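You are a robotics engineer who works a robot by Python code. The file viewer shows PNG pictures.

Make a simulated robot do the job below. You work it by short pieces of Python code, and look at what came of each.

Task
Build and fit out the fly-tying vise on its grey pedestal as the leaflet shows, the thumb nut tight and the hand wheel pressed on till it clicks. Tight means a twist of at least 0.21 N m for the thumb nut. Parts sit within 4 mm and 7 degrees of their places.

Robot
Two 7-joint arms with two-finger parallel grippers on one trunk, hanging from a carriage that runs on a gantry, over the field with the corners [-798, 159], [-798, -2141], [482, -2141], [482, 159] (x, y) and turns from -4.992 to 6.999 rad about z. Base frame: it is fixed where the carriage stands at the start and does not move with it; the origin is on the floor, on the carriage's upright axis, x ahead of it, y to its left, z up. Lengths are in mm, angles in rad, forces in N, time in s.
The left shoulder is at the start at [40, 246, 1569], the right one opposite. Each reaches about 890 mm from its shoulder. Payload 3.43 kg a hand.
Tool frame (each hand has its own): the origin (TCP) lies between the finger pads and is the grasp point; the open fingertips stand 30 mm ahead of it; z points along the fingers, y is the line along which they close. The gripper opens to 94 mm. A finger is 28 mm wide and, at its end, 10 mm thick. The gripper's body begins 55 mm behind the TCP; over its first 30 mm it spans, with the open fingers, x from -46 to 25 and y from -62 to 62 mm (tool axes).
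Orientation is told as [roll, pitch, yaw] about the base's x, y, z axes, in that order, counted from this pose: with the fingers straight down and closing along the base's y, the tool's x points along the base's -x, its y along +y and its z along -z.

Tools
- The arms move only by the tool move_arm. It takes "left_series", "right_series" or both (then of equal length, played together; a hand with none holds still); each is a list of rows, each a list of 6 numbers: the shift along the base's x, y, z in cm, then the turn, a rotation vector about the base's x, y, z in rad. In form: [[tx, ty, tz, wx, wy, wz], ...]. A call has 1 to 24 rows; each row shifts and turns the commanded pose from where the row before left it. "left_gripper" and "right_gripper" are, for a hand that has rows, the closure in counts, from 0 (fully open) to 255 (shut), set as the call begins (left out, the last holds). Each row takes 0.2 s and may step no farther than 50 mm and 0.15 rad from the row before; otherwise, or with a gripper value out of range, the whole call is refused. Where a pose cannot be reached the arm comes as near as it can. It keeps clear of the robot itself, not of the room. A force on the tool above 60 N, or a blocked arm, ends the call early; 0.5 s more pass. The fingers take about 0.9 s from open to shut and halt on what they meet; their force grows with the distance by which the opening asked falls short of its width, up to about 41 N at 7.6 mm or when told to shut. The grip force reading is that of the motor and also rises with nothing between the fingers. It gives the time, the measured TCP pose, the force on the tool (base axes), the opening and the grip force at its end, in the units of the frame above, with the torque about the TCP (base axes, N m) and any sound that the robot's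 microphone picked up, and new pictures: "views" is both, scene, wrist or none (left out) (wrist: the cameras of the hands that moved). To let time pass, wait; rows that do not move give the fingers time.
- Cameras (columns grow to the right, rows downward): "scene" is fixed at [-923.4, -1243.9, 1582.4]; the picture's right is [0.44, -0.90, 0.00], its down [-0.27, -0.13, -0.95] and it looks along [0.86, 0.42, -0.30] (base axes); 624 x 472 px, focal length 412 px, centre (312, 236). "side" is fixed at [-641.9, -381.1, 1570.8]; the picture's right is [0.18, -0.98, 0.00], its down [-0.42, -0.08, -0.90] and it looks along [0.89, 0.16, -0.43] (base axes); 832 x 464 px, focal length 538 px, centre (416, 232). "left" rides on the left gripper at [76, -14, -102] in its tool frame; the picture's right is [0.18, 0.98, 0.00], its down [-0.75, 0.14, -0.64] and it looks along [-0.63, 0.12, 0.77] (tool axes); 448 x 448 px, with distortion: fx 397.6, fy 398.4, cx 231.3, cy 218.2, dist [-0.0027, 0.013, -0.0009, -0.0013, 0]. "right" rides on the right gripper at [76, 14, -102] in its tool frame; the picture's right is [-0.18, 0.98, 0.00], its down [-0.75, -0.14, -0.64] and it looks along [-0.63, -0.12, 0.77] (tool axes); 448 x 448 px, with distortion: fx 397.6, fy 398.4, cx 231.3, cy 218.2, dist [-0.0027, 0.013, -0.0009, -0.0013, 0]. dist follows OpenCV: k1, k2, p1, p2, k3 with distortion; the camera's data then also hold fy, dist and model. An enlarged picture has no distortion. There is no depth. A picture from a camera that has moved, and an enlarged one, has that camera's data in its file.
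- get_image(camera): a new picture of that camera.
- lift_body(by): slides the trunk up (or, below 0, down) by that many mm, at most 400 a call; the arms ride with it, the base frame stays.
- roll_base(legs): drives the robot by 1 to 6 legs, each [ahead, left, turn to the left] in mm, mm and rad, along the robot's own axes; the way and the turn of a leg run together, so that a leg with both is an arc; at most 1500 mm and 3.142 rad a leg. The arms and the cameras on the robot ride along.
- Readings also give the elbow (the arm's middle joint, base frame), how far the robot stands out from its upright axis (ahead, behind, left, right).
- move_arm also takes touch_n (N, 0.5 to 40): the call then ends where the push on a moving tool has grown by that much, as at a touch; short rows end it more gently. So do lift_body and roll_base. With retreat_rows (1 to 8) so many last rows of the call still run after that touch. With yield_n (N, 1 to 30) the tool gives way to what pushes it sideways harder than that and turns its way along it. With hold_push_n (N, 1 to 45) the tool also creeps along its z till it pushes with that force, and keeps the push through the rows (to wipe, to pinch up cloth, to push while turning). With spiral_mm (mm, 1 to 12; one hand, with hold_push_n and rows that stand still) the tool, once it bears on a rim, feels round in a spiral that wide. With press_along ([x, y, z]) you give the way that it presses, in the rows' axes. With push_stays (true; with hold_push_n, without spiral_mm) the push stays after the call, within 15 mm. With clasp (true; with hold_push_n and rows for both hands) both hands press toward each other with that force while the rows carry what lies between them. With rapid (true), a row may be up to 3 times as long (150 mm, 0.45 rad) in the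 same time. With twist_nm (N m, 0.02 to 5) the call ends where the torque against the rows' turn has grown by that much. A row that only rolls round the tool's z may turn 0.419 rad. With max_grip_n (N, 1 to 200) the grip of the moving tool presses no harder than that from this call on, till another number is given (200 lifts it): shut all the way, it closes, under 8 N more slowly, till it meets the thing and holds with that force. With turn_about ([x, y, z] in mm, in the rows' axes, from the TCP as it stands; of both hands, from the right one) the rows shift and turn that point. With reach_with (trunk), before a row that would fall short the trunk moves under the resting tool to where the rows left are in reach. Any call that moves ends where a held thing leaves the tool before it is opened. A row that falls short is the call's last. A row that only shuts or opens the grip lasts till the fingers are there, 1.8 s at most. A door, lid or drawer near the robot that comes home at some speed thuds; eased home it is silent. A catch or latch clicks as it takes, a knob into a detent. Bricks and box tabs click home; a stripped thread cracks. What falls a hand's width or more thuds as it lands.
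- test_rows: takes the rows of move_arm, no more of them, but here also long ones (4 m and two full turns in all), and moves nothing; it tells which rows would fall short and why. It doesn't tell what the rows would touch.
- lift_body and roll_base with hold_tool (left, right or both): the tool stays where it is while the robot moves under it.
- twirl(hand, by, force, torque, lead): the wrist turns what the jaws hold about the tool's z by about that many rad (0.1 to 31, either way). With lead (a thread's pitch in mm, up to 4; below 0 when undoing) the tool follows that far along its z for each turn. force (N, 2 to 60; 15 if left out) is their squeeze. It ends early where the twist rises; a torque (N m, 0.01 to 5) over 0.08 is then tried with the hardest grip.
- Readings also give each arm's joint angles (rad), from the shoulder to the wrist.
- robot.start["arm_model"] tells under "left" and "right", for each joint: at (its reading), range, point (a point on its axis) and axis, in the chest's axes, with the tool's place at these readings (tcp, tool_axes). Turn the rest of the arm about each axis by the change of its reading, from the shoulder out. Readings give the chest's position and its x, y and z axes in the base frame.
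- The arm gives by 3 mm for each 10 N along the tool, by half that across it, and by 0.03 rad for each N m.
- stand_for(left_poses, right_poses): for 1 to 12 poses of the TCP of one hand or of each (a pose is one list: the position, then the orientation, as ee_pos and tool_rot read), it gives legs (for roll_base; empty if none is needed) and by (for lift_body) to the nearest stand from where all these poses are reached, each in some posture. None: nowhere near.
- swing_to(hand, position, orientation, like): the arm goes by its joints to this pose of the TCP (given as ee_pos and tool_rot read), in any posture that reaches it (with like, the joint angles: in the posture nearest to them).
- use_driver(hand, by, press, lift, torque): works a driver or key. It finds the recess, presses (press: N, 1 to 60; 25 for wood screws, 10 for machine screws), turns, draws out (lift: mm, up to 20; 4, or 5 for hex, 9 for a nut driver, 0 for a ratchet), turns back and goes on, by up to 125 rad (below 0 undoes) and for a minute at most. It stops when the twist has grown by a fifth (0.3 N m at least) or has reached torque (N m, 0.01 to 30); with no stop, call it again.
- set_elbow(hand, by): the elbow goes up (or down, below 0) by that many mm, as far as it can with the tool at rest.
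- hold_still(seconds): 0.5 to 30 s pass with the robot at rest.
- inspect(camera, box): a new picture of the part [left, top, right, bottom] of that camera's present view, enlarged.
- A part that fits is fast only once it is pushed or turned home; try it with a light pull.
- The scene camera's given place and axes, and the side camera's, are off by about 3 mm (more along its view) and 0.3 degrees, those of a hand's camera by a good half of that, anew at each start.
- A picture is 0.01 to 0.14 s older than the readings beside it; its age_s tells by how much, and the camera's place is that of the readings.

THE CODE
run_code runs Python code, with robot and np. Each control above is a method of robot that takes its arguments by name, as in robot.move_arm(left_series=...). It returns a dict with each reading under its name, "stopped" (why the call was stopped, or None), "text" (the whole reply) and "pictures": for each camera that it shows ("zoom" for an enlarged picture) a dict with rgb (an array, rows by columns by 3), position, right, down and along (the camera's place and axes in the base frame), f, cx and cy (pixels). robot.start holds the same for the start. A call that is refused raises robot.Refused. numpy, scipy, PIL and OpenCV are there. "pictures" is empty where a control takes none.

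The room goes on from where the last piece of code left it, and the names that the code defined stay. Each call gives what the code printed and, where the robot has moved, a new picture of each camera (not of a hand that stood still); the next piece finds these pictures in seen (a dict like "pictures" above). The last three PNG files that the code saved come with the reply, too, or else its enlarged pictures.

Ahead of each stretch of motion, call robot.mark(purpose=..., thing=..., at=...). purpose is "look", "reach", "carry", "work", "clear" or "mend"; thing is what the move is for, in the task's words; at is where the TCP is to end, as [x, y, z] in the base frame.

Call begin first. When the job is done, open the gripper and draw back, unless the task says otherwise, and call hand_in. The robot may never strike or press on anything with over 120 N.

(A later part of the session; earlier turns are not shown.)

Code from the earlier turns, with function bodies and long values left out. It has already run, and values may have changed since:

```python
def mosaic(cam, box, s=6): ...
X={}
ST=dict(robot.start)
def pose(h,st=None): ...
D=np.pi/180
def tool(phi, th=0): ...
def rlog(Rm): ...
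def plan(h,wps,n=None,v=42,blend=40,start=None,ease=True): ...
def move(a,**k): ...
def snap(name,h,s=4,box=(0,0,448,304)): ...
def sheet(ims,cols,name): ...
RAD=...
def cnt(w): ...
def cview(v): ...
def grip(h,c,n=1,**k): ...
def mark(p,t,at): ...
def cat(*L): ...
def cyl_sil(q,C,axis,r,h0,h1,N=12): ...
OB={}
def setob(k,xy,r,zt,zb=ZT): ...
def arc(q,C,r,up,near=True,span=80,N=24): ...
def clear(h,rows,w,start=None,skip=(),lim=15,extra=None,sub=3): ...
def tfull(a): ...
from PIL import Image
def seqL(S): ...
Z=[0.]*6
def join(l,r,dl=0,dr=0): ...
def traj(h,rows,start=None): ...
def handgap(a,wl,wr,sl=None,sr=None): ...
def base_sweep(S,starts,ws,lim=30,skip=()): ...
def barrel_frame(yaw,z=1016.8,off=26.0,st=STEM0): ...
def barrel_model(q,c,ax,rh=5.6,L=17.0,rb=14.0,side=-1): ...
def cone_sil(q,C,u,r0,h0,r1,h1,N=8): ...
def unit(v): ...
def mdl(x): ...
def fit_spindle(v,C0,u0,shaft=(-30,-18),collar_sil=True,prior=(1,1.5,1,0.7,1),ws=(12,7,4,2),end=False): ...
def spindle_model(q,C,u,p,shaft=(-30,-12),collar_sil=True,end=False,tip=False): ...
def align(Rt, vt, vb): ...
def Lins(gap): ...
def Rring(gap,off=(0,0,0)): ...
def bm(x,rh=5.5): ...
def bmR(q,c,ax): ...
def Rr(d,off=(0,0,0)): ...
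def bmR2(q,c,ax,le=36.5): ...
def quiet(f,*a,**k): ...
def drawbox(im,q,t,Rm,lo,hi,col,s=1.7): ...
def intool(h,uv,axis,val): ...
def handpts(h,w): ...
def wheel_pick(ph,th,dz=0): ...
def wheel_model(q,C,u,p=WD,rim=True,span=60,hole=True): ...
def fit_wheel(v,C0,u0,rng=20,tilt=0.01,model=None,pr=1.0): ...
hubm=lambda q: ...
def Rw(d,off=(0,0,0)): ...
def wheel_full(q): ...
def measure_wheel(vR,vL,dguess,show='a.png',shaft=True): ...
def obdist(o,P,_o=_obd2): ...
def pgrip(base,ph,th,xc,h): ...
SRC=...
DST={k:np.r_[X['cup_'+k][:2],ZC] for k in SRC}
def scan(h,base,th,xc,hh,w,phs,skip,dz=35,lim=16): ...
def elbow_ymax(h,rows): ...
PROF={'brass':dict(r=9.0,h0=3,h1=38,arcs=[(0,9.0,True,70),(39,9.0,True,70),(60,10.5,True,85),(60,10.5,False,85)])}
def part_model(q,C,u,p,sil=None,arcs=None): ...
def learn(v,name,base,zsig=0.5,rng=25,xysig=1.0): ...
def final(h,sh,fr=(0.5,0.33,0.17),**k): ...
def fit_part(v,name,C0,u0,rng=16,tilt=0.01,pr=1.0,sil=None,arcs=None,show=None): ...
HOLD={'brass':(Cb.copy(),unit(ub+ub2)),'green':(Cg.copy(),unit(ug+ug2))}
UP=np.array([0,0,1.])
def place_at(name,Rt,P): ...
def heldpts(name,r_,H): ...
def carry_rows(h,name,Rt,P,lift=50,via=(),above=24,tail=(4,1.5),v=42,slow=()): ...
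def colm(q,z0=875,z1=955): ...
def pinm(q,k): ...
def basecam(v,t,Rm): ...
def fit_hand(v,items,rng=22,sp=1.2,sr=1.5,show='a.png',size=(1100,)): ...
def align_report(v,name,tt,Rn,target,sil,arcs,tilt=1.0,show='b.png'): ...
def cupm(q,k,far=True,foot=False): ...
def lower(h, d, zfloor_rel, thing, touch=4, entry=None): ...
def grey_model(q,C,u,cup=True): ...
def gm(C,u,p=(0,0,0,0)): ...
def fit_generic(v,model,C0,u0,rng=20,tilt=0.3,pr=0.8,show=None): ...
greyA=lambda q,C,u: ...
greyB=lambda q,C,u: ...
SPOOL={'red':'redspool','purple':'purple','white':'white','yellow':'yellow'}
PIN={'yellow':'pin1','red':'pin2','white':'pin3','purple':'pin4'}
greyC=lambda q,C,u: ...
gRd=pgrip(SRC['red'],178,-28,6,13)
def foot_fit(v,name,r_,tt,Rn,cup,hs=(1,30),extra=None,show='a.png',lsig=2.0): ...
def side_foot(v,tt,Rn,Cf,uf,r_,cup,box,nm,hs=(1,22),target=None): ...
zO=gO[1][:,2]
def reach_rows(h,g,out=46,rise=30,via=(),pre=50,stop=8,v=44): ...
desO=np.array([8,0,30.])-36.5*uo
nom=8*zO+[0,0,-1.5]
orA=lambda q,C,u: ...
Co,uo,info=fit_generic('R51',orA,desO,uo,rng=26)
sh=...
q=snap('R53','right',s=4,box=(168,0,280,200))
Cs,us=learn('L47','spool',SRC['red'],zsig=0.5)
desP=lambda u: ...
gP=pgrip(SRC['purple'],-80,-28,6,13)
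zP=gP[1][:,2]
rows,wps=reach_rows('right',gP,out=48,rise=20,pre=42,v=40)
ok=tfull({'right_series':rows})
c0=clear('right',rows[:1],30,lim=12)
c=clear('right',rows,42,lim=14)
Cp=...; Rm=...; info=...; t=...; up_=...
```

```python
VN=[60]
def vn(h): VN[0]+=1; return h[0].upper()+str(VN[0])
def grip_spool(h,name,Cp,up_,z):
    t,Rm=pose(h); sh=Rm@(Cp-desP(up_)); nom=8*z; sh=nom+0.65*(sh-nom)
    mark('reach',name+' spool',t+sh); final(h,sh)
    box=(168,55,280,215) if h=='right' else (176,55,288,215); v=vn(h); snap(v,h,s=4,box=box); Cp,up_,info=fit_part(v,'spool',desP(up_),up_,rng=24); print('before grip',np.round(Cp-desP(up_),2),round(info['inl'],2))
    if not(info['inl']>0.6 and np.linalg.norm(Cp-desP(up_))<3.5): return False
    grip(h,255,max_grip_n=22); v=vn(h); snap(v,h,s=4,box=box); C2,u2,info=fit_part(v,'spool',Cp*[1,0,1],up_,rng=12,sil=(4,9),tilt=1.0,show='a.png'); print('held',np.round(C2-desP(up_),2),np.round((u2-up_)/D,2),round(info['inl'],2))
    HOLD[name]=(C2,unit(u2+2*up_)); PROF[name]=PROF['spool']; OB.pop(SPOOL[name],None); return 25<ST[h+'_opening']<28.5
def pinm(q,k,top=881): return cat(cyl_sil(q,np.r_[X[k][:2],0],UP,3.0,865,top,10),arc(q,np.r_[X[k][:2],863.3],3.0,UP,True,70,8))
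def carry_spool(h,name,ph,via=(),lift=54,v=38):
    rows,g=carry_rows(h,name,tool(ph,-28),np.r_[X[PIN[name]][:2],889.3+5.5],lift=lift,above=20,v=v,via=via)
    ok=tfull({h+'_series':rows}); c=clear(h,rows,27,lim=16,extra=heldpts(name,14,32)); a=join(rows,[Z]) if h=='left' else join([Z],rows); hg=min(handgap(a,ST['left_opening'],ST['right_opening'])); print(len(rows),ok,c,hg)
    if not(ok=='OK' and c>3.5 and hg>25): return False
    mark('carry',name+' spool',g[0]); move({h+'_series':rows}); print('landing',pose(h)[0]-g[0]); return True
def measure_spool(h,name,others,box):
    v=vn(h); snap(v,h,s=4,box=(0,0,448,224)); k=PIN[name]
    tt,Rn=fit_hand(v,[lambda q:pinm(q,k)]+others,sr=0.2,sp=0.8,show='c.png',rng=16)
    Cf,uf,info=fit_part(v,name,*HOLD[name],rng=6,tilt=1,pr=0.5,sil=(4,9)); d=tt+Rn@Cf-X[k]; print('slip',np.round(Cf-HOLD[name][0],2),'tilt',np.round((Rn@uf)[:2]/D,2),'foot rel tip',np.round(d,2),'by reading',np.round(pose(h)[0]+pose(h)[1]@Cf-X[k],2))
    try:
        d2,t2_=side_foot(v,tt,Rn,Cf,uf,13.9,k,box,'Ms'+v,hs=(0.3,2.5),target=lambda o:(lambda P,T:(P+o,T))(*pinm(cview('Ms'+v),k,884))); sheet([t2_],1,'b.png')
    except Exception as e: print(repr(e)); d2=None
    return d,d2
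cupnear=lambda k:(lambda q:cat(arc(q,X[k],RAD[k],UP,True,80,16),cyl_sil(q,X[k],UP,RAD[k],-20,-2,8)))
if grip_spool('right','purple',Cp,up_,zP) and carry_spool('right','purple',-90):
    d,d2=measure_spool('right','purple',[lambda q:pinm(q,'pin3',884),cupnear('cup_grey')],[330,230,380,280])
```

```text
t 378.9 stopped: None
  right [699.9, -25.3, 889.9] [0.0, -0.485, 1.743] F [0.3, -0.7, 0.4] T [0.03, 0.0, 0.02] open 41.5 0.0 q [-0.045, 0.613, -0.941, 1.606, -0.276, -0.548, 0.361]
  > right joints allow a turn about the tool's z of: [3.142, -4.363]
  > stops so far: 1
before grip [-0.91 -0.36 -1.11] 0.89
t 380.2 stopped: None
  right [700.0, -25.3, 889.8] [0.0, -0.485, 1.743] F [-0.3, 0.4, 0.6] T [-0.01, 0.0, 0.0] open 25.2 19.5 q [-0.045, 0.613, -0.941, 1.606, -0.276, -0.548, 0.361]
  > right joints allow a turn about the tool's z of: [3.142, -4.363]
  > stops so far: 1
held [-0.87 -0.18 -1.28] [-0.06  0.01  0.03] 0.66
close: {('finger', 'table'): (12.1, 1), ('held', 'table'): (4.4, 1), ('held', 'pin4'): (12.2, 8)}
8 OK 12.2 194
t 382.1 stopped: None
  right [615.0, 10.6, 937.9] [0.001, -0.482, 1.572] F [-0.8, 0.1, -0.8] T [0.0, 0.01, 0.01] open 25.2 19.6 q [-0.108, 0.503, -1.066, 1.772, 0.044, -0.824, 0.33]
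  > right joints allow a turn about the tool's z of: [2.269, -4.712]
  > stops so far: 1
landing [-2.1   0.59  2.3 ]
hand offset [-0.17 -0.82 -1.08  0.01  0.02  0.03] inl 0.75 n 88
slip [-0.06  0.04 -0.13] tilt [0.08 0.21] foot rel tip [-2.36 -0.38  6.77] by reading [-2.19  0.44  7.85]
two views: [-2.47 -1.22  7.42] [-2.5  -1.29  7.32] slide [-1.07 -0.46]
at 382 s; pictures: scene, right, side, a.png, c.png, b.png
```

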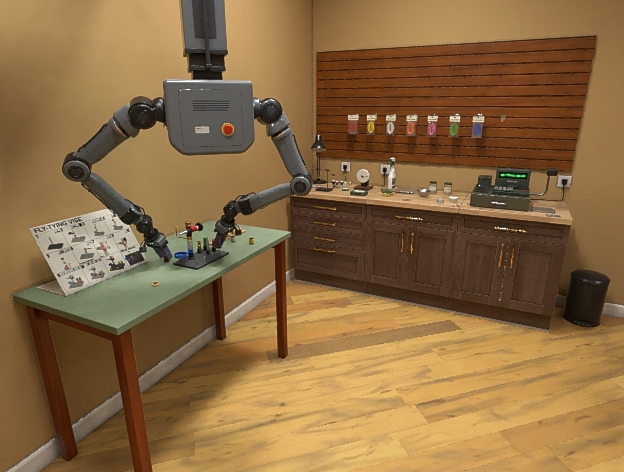

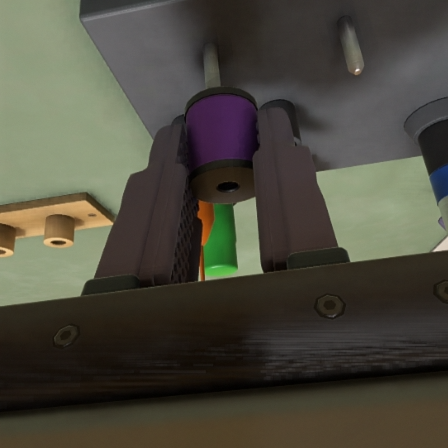

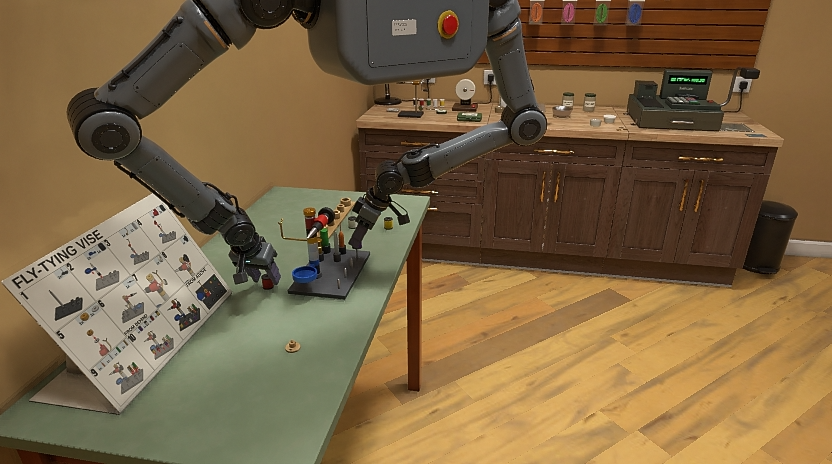

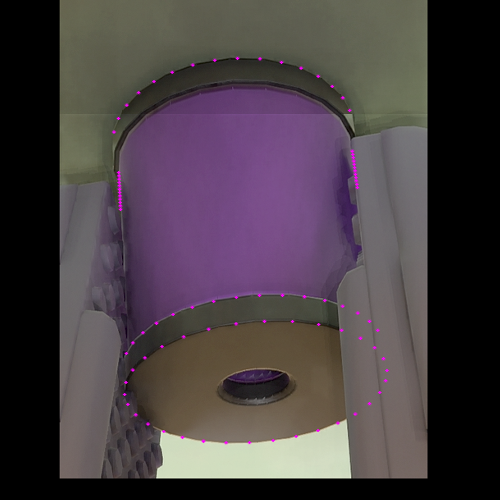

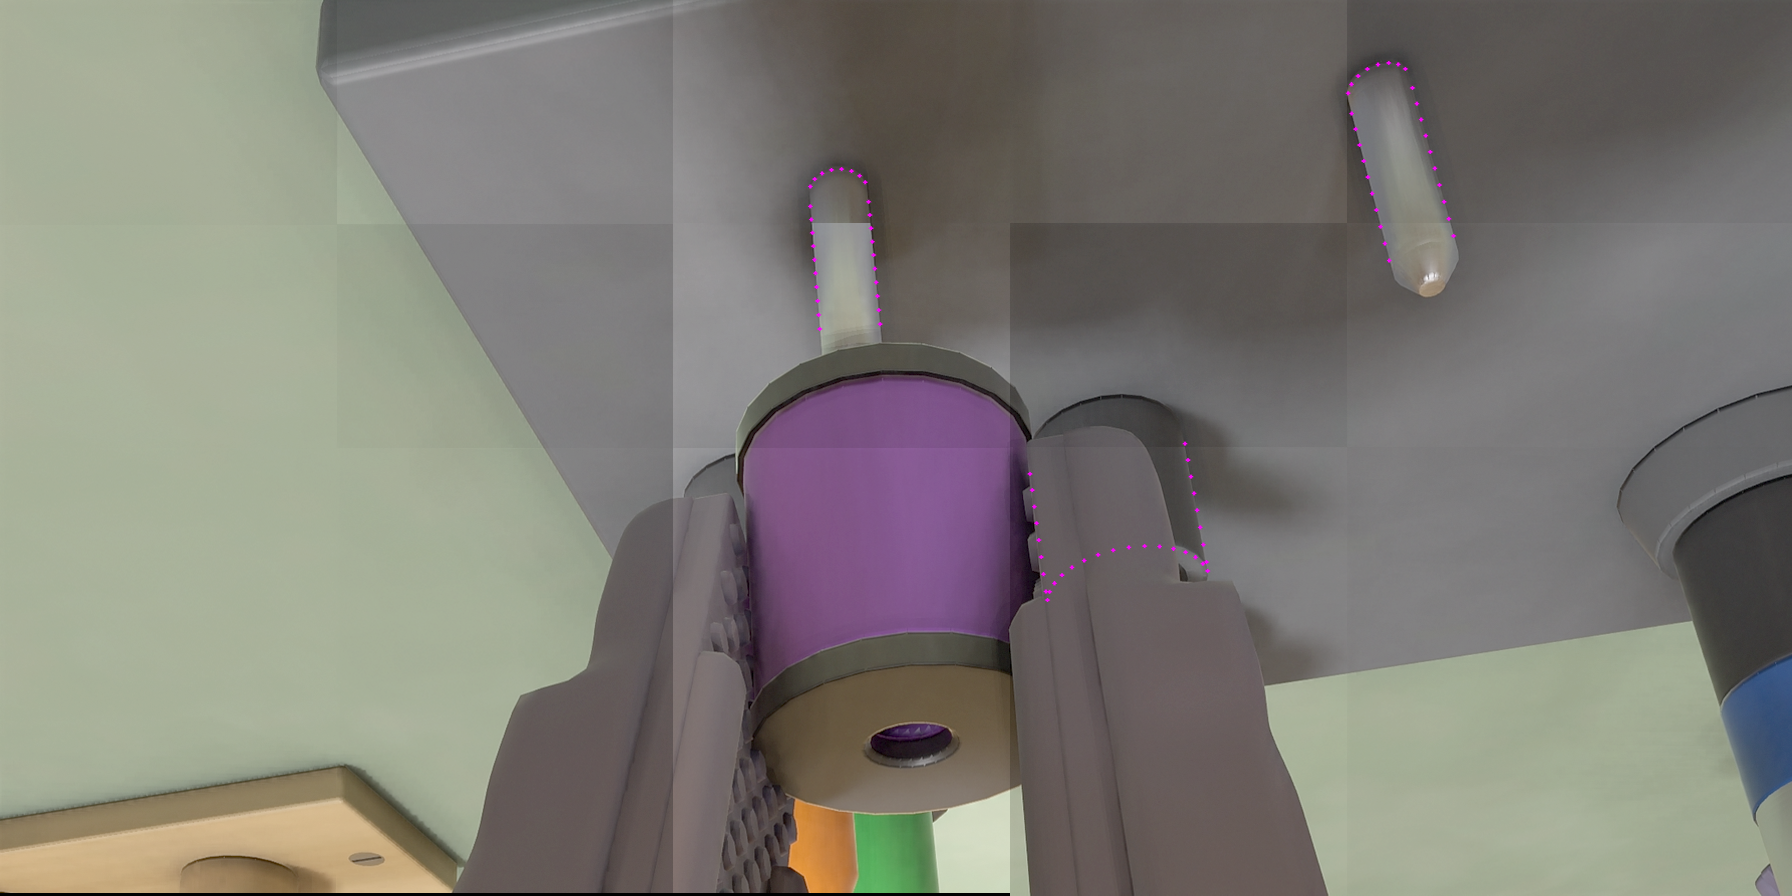

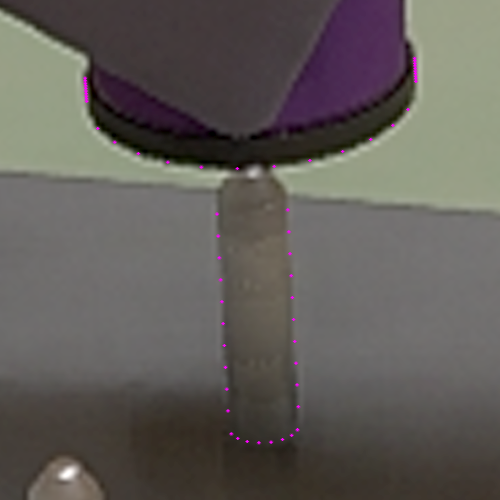

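```python
r=lower('right',d2*[0.6,0.6,1],-26.2,'purple spool',touch=6)
def seated(h,name,others):
    v=vn(h); snap(v,h,s=4,box=(0,0,448,224)); tt,Rn=fit_hand(v,others,sr=0.2,sp=0.8,show='c.png',rng=16)
    Cf,uf,info=fit_part(v,name,*HOLD[name],rng=8,tilt=1,pr=0.5,sil=(4,9)); print('foot at',np.round(tt+Rn@Cf,1),'pin',np.round(X[PIN[name]][:2],1),'tilt',np.round((Rn@uf)[:2]/D,2))
seated('right','purple',[lambda q:pinm(q,'pin3',884)])
```

```text
t 385.0 stopped: None
  right [617.0, 11.5, 904.6] [0.0, -0.482, 1.572] F [0.1, 0.2, -0.6] T [0.01, -0.01, 0.0] open 25.2 19.7 q [-0.094, 0.459, -1.072, 1.644, 0.049, -0.737, 0.321]
  > right joints allow a turn about the tool's z of: [2.269, -4.712]
  > stops so far: 1
went [  2.    0.9 -33.3] foot rel rim z -25.9
hand offset [-0.15 -0.84 -1.02 -0.    0.01  0.  ] inl 0.89 n 28
foot at [617.1  19.7 862.6] pin [617.3  18.9] tilt [0.04 0.25]
at 385 s; pictures: scene, right, side, c.png
```

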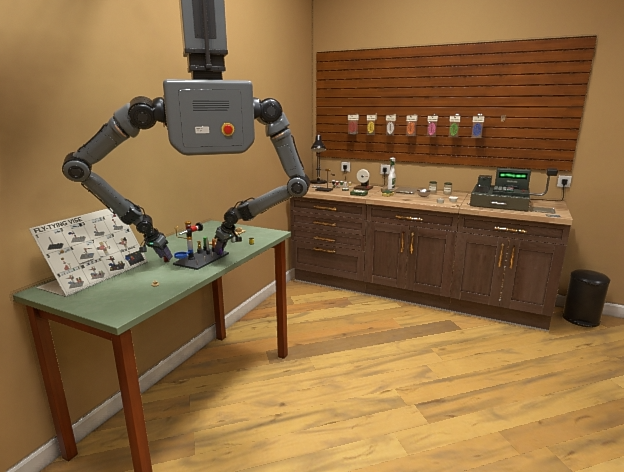

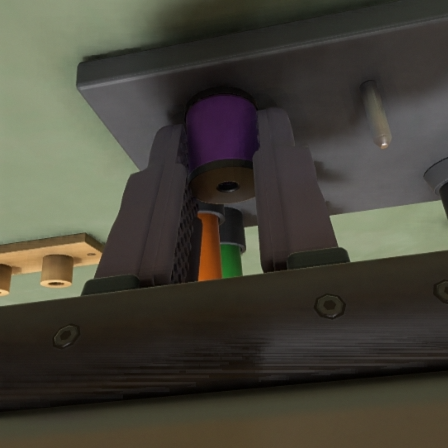

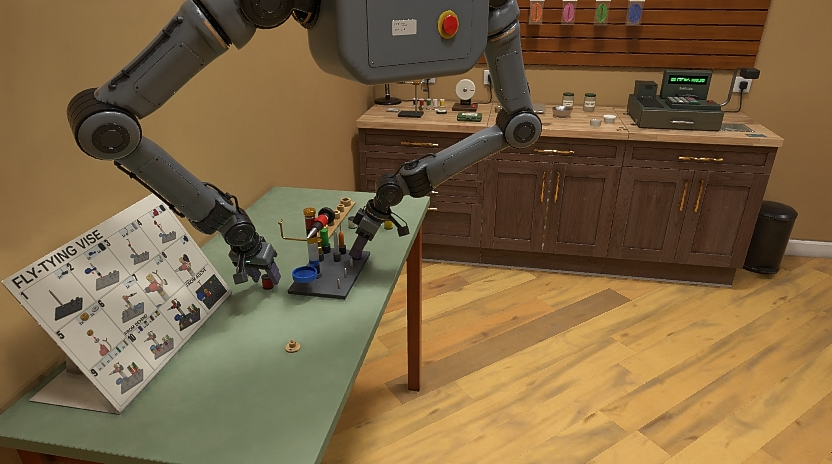

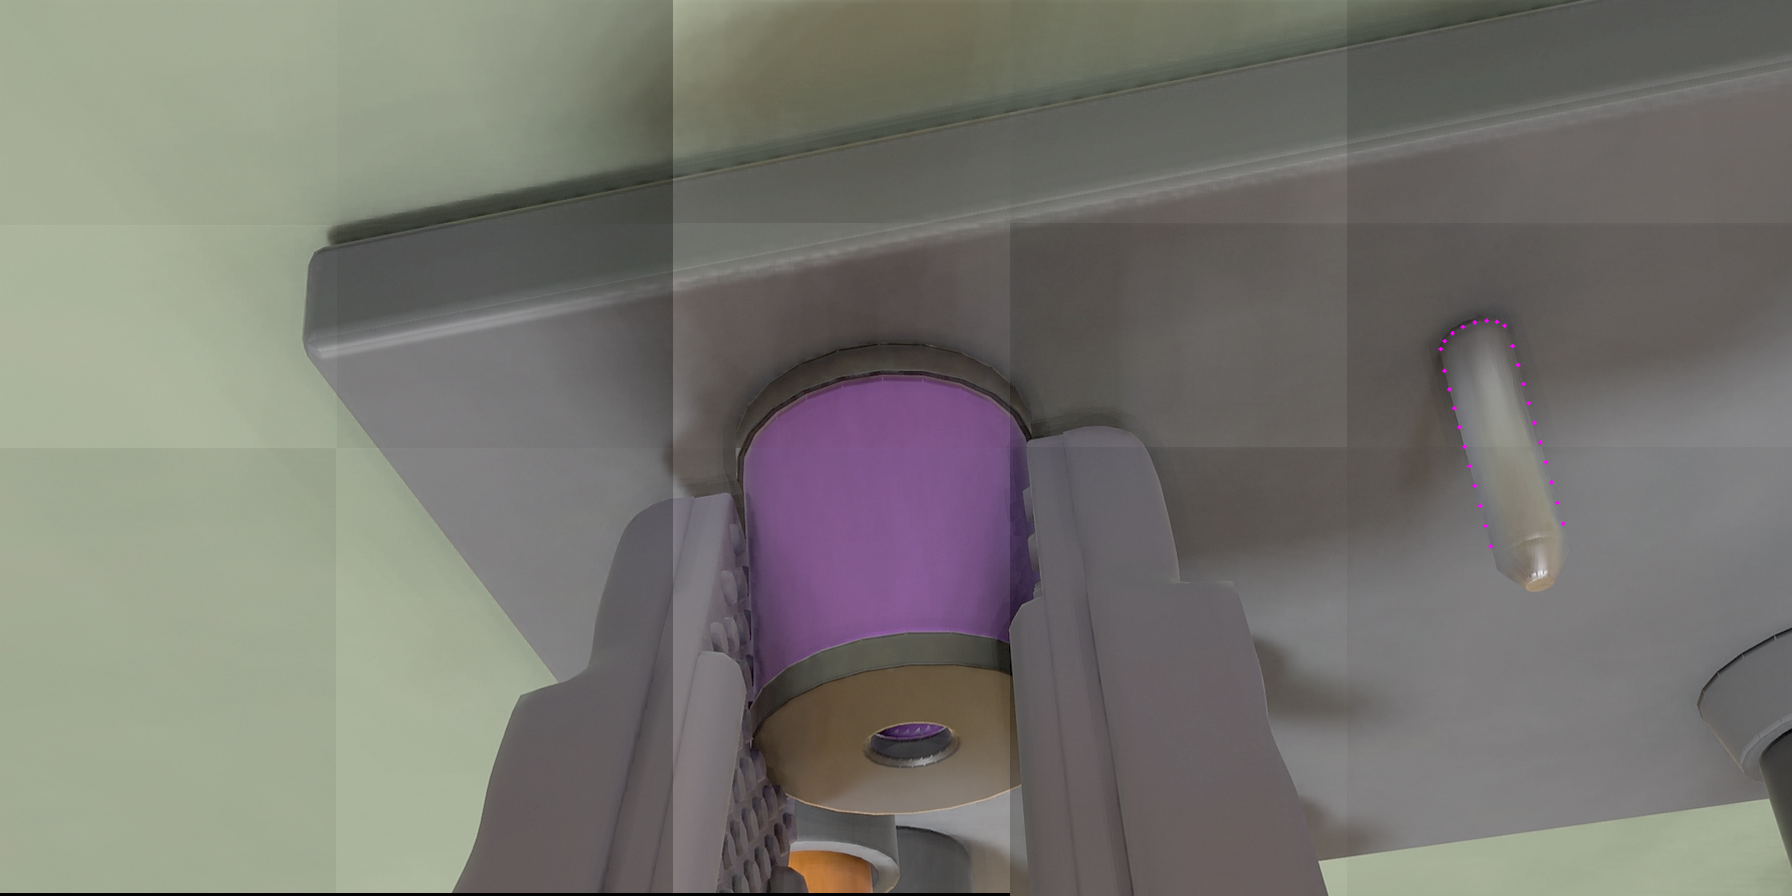

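```python
def leave_and_reach(h,name0,name1,ph,via=(),out=42,rise=26,pre=44):
    setob(name0+'_on',DST[name0],14,895.5); OB.pop(PIN[name0],None)
    g=pgrip(SRC[name1],ph,-28,6,13); rows,wps=reach_rows(h,g,out=out,rise=rise,via=via,pre=pre,v=42)
    ok=tfull({h+'_series':rows}); c=clear(h,rows,42,lim=12); print(len(rows),ok,c)
    if not(ok=='OK' and c>3.5): return None
    mark('clear',name0+' spool',wps[0][0]); grip(h,cnt(42))
    mark('reach',name1+' spool',wps[-1][0]); move({h+'_series':rows}); print('landing',pose(h)[0]-wps[-1][0])
    v=vn(h); snap(v,h,s=4,box=(168,50,280,200)); t,Rm=pose(h)
    Cp,up_,info=fit_part(v,'spool',Rm.T@(SRC[name1]-t),Rm.T@UP,rng=30); print(name1,'at',t+Rm@Cp,SRC[name1],round(info['inl'],2)); return Cp,up_,g[1][:,2]
W_=leave_and_reach('right','purple','white',-100,via=[(np.array([760,10,945.]),tool(-95,-28),60)])
if W_ is not None and grip_spool('left','red',Cs,us,gRd[1][:,2]):
    via=[(np.array([362,150,950.]),tool(190,-28),45),(np.array([366,15,952.]),tool(222,-28),55)]
    if carry_spool('left','red',-118,via=via,lift=48,v=42):
        d,d2=measure_spool('left','red',[lambda q:pinm(q,'pin3',884),lambda q:pinm(q,'pin1',884)],[315,245,365,295])
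```

```text
close: {('finger', 'purple_on'): (4.6, 2), ('finger', 'white'): (6.2, 11)}
11 OK 4.6
t 385.8 stopped: None
  right [616.9, 11.5, 904.6] [0.0, -0.482, 1.572] F [-0.9, 0.4, -0.9] T [-0.03, -0.03, 0.0] open 42.5 0.1 q [-0.094, 0.459, -1.072, 1.642, 0.049, -0.737, 0.321]
  > right joints allow a turn about the tool's z of: [2.269, -4.712]
  > stops so far: 1
t 388.4 stopped: None
  right [834.5, 85.0, 897.4] [0.003, -0.491, 1.395] F [0.3, 0.5, -1.0] T [-0.02, 0.02, 0.0] open 42.5 0.2 q [0.209, 0.415, -0.796, 1.279, -0.372, -0.586, 0.574]
  > right joints allow a turn about the tool's z of: [2.443, -4.887]
  > stops so far: 1
landing [-1.14 -0.87 -1.17]
white at [838.26  98.63 848.27] [837.82  98.22 849.2 ] 0.83
t 389.2 stopped: None
  left [440.8, 208.8, 892.2] [-0.004, -0.489, -0.034] F [0.6, 0.0, 0.2] T [-0.04, 0.0, 0.01] open 43.5 0.1 q [0.295, 0.974, -1.541, 1.665, 0.021, -0.339, 0.784]
  > left joints allow a turn about the tool's z of: [4.189, -3.665]
  > stops so far: 1
before grip [-0.52 -0.64  1.09] 0.92
t 390.6 stopped: None
  left [441.0, 209.0, 892.1] [-0.004, -0.489, -0.034] F [0.3, -0.2, -0.4] T [-0.02, -0.02, -0.01] open 26.0 19.3 q [0.295, 0.974, -1.541, 1.665, 0.021, -0.339, 0.784]
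  > left joints allow a turn about the tool's z of: [4.189, -3.665]
  > stops so far: 1
held [-0.46  0.08  0.99] [ 0.07 -0.26 -0.03] 0.83
close: {('finger', 'table'): (15.6, 1), ('held', 'table'): (5.7, 1), ('held', 'pin2'): (12.1, 15)}
15 OK 12.1 226
t 393.9 stopped: None
  left [500.8, 8.4, 937.2] [-0.003, -0.487, 1.082] F [-0.3, -0.5, 0.3] T [0.02, 0.01, 0.01] open 26.0 19.5 q [-0.417, 0.15, -1.114, 1.63, 1.213, -0.717, 0.278]
  > left joints allow a turn about the tool's z of: [3.491, -1.92]
  > stops so far: 1
landing [-1.92 -1.99 -0.56]
hand offset [ 0.91  0.66 -1.36  0.   -0.03 -0.  ] inl 0.86 n 84
slip [-0.14 -0.02  0.11] tilt [ 0.12 -0.05] foot rel tip [-1.03 -1.2   3.33] by reading [-1.93 -1.86  4.69]
two views: [-1.23 -1.73  3.78] [-1.23 -1.73  3.78] slide [-0.72 -0.42]
at 394 s; pictures: scene, right, left, side, a.png, c.png, b.png
```

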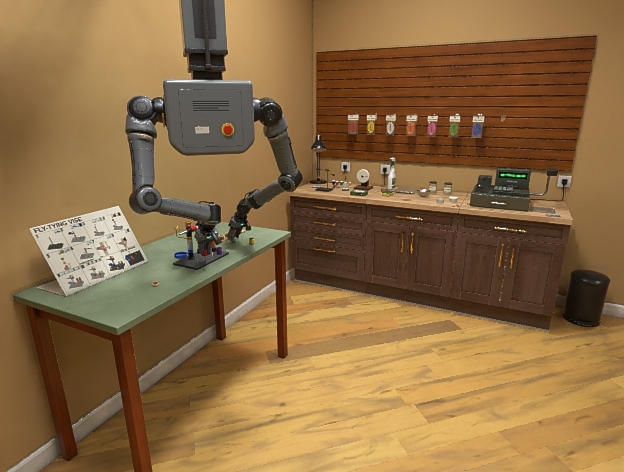

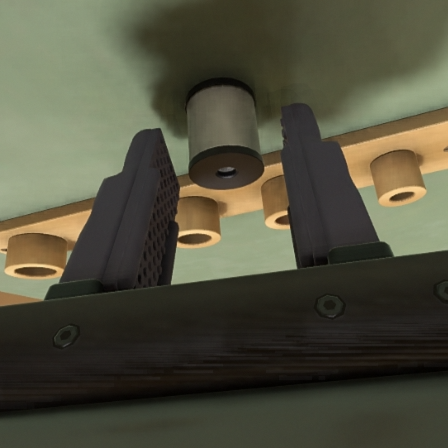

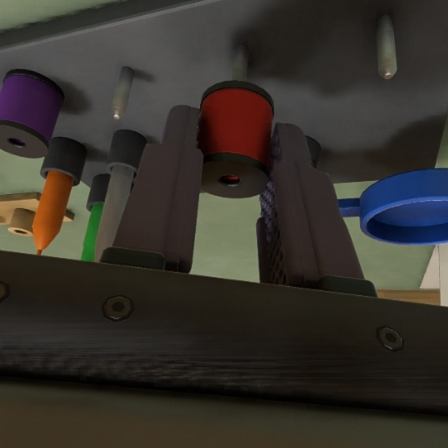

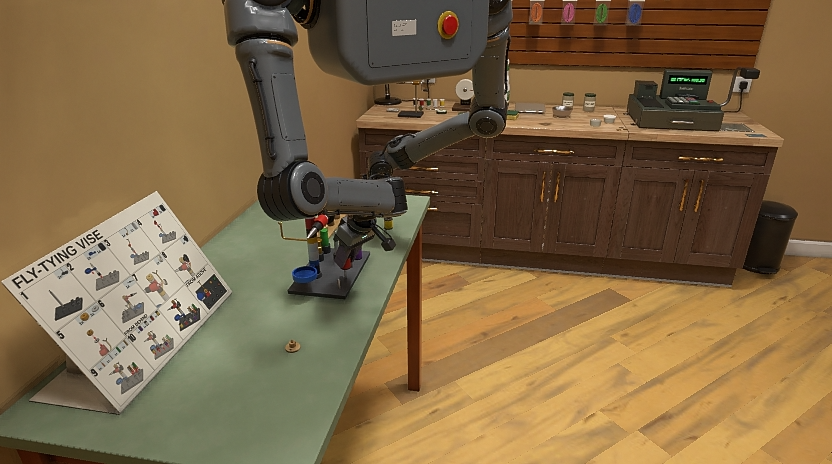

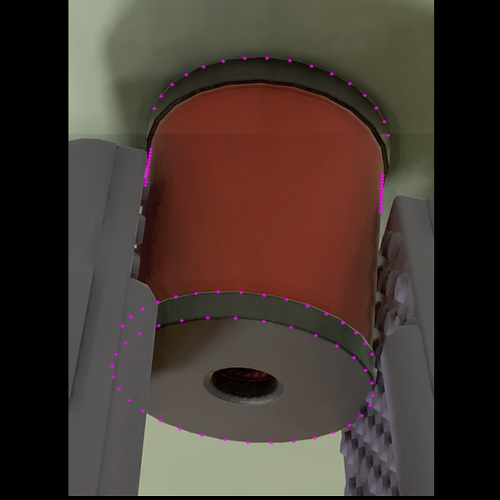

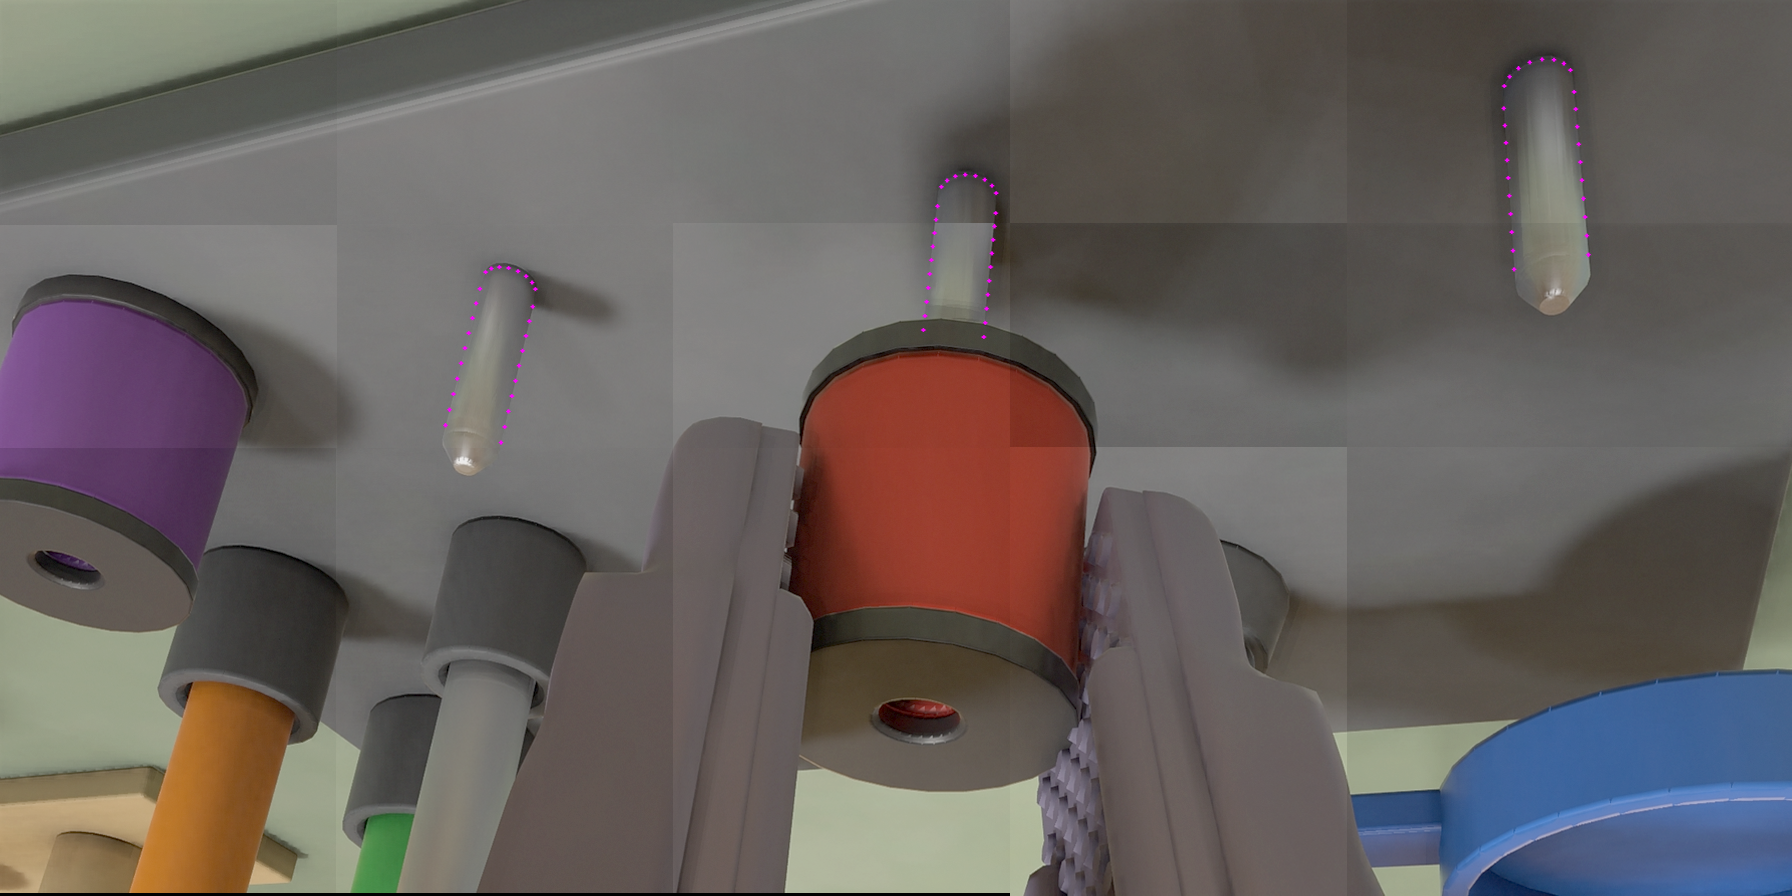

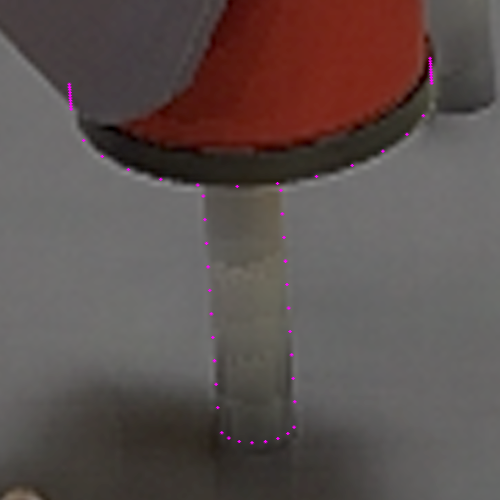

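```python
print(ST['left_elbow'])
r=lower('left',d2*[0.6,0.6,1],-26.2,'red spool',touch=6)
seated('left','red',[lambda q:pinm(q,'pin3',884),lambda q:pinm(q,'pin1',884)])
```

```text
[174.0, -13.4, 1232.0]
t 396.8 stopped: None
  left [503.2, 12.3, 907.7] [-0.003, -0.487, 1.082] F [0.4, -0.5, 0.1] T [0.01, 0.02, -0.01] open 26.0 20.0 q [-0.401, 0.138, -1.082, 1.524, 1.107, -0.689, 0.387]
  > left joints allow a turn about the tool's z of: [6.283, -1.745]
  > stops so far: 1
went [  2.4   3.9 -29.5] foot rel rim z -25.7
hand offset [-0.61 -0.64 -1.45 -0.   -4.6   0.02] inl 0.93 n 56
foot at [507.3  20.  863.3] pin [507.3  18.9] tilt [-0.08  0.23]
at 397 s; pictures: scene, left, side, c.png
```

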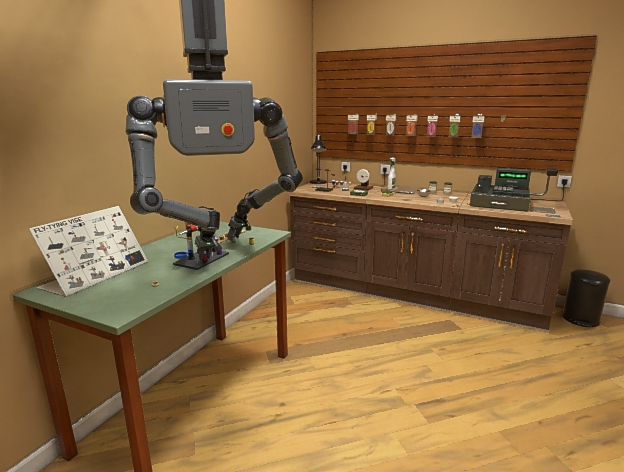

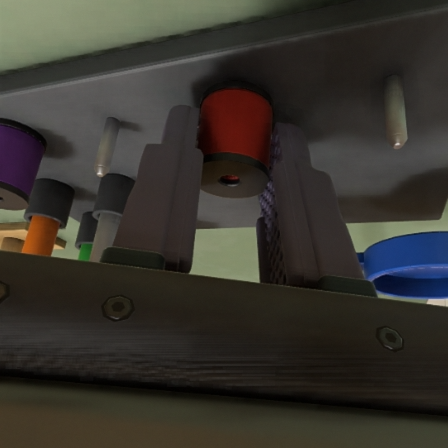

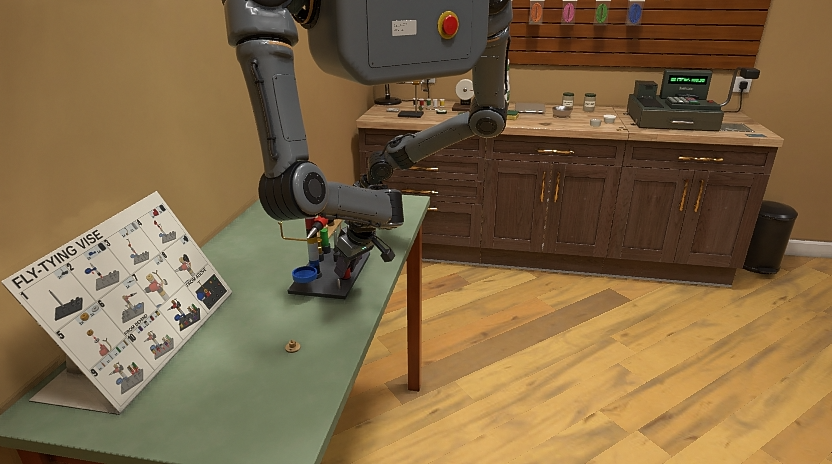

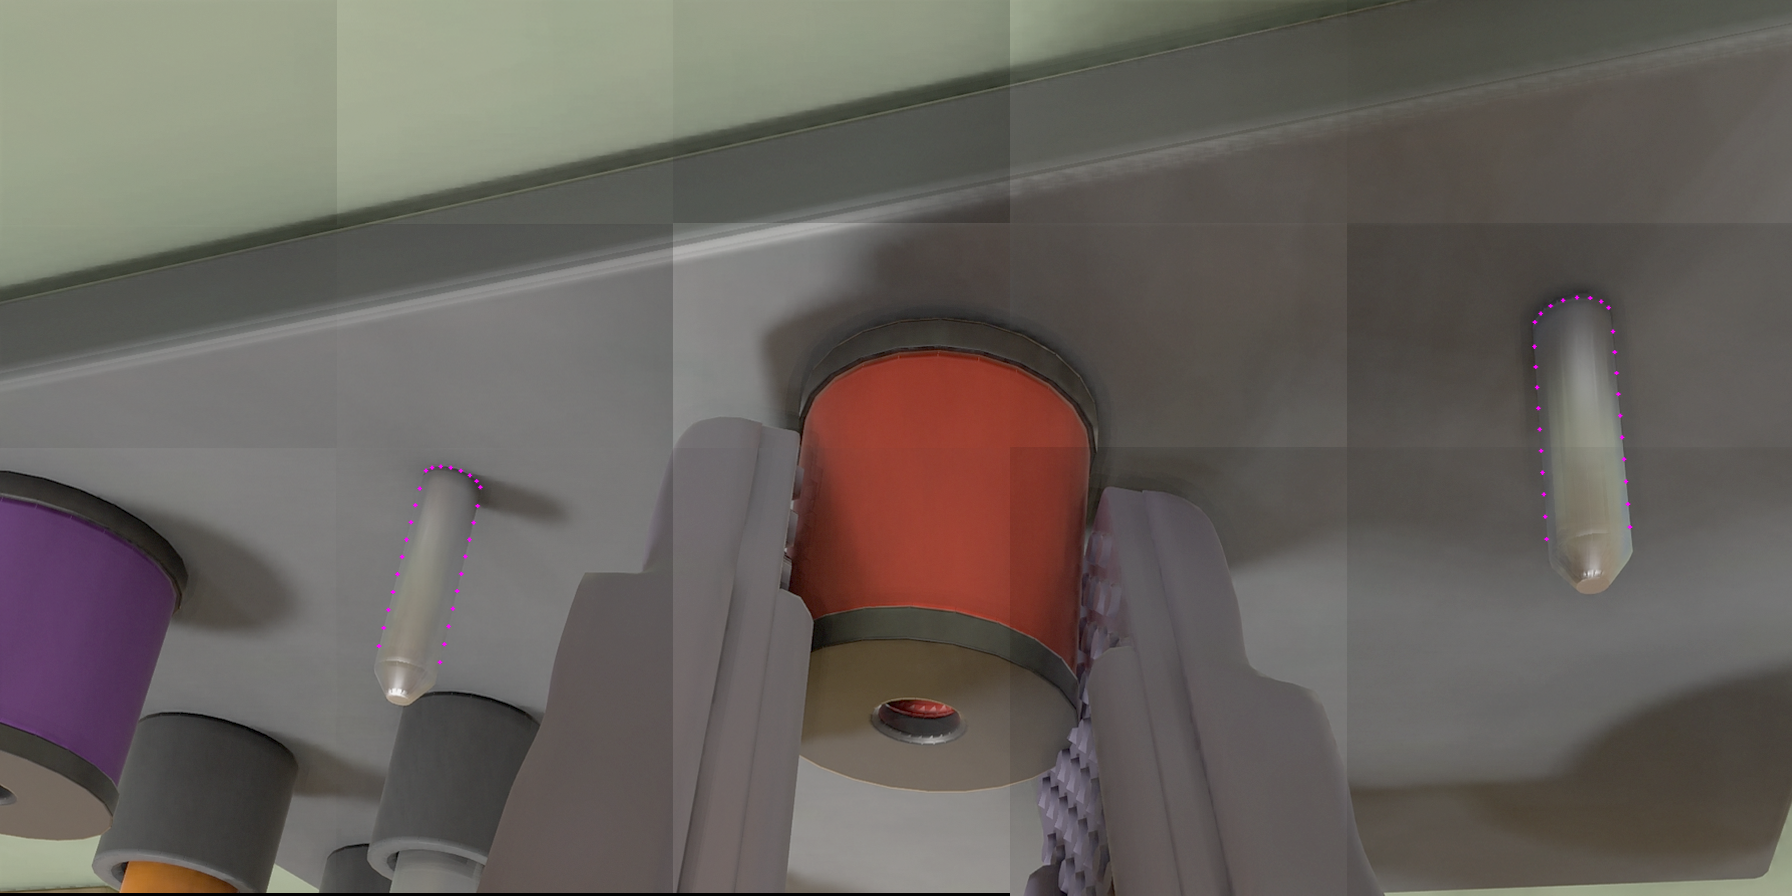

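```python
setob('red_on',DST['red'],14,895.5); OB.pop('pin2',None)
t,Rm=pose('left'); e=-Rm[:,2].copy(); e[2]=0; e=unit(e)
wps=[(t+e*46+[0,0,32],Rm,20),(np.array([345,-10,990.]),tool(215,-28),60),(np.array([270,135,1045.]),tool(172,-25))]
rows=plan('left',wps,v=42); ok=tfull({'left_series':rows}); c=clear('left',rows,44,lim=25); print(len(rows),ok,c)
if ok=='OK' and c>4:
    mark('clear','red spool',wps[-1][0]); grip('left',cnt(44)); move({'left_series':rows})
    if grip_spool('right','white',*W_):
        if carry_spool('right','white',-90,via=[(np.array([730,5,950.]),tool(-95,-28),50),(np.array([600,4,958.]),tool(-90,-28),25)],lift=46,v=42):
            d,d2=measure_spool('right','white',[lambda q:arc(q,np.r_[X['pin4'][:2],895.5],13.95,UP,True,70,12)][:0]+[lambda q:pinm(q,'pin1',884),cupnear('cup_orange')],[322,238,372,288])
```

```text
close: {('finger', 'pin1'): (11.9, 2), ('finger', 'pin3'): (18.1, 1), ('finger', 'plate'): (16.3, 1), ('finger', 'red_on'): (7.4, 1)}
13 OK 7.4
t 397.8 stopped: None
  left [503.2, 12.3, 907.8] [-0.003, -0.487, 1.082] F [0.0, -0.3, 0.5] T [-0.01, 0.0, 0.01] open 43.8 0.1 q [-0.401, 0.138, -1.082, 1.525, 1.107, -0.689, 0.387]
  > left joints allow a turn about the tool's z of: [6.283, -1.745]
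  > stops so far: 1
t 400.9 stopped: None
  left [269.9, 136.1, 1044.9] [0.003, -0.434, -0.14] F [-0.1, 0.3, -1.2] T [-0.02, 0.0, 0.0] open 43.8 0.0 q [-0.421, 1.532, -1.22, 2.269, 0.34, -0.351, 0.443]
  > left joints allow a turn about the tool's z of: [3.316, -2.443]
  > stops so far: 1
t 401.8 stopped: None
  right [838.3, 90.0, 890.6] [0.003, -0.491, 1.395] F [0.7, -0.9, -0.7] T [0.02, -0.02, 0.03] open 42.5 0.1 q [0.227, 0.396, -0.799, 1.232, -0.365, -0.564, 0.56]
  > right joints allow a turn about the tool's z of: [2.443, -4.887]
  > stops so far: 1
before grip [-0.2   1.46  0.07] 0.9
t 403.3 stopped: None
  right [838.4, 89.9, 890.5] [0.001, -0.491, 1.395] F [0.1, 0.0, 1.0] T [0.0, -0.01, 0.02] open 26.2 20.1 q [0.227, 0.396, -0.799, 1.23, -0.365, -0.565, 0.56]
  > right joints allow a turn about the tool's z of: [2.443, -4.887]
  > stops so far: 1
held [-0.33 -0.19  0.1 ] [-0.07  0.07  0.04] 0.78
close: {('finger', 'table'): (14.3, 1), ('held', 'table'): (5.1, 1), ('held', 'pin3'): (12.1, 12)}
12 OK 12.1 241
t 405.9 stopped: None
  right [563.4, 9.0, 936.4] [-0.001, -0.491, 1.569] F [-0.2, 0.1, 0.4] T [-0.01, 0.03, -0.01] open 25.7 19.7 q [-0.112, 0.445, -1.215, 1.751, 0.262, -0.836, 0.241]
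  > right joints allow a turn about the tool's z of: [2.269, -4.887]
  > stops so far: 1
landing [ 1.09 -0.77 -0.61]
hand offset [-0.63 -0.62  0.62  0.01 -0.03  0.07] inl 0.72 n 60
slip [-0.13 -0.02  0.04] tilt [-0.22 -0.08] foot rel tip [ 0.67 -1.28  5.23] by reading [ 1.3  -0.66  4.61]
two views: [ 0.68 -1.18  5.15] [ 0.64 -1.27  5.02] slide [ 0.13 -0.03]
at 406 s; pictures: scene, right, left, side, a.png, c.png, b.png
```

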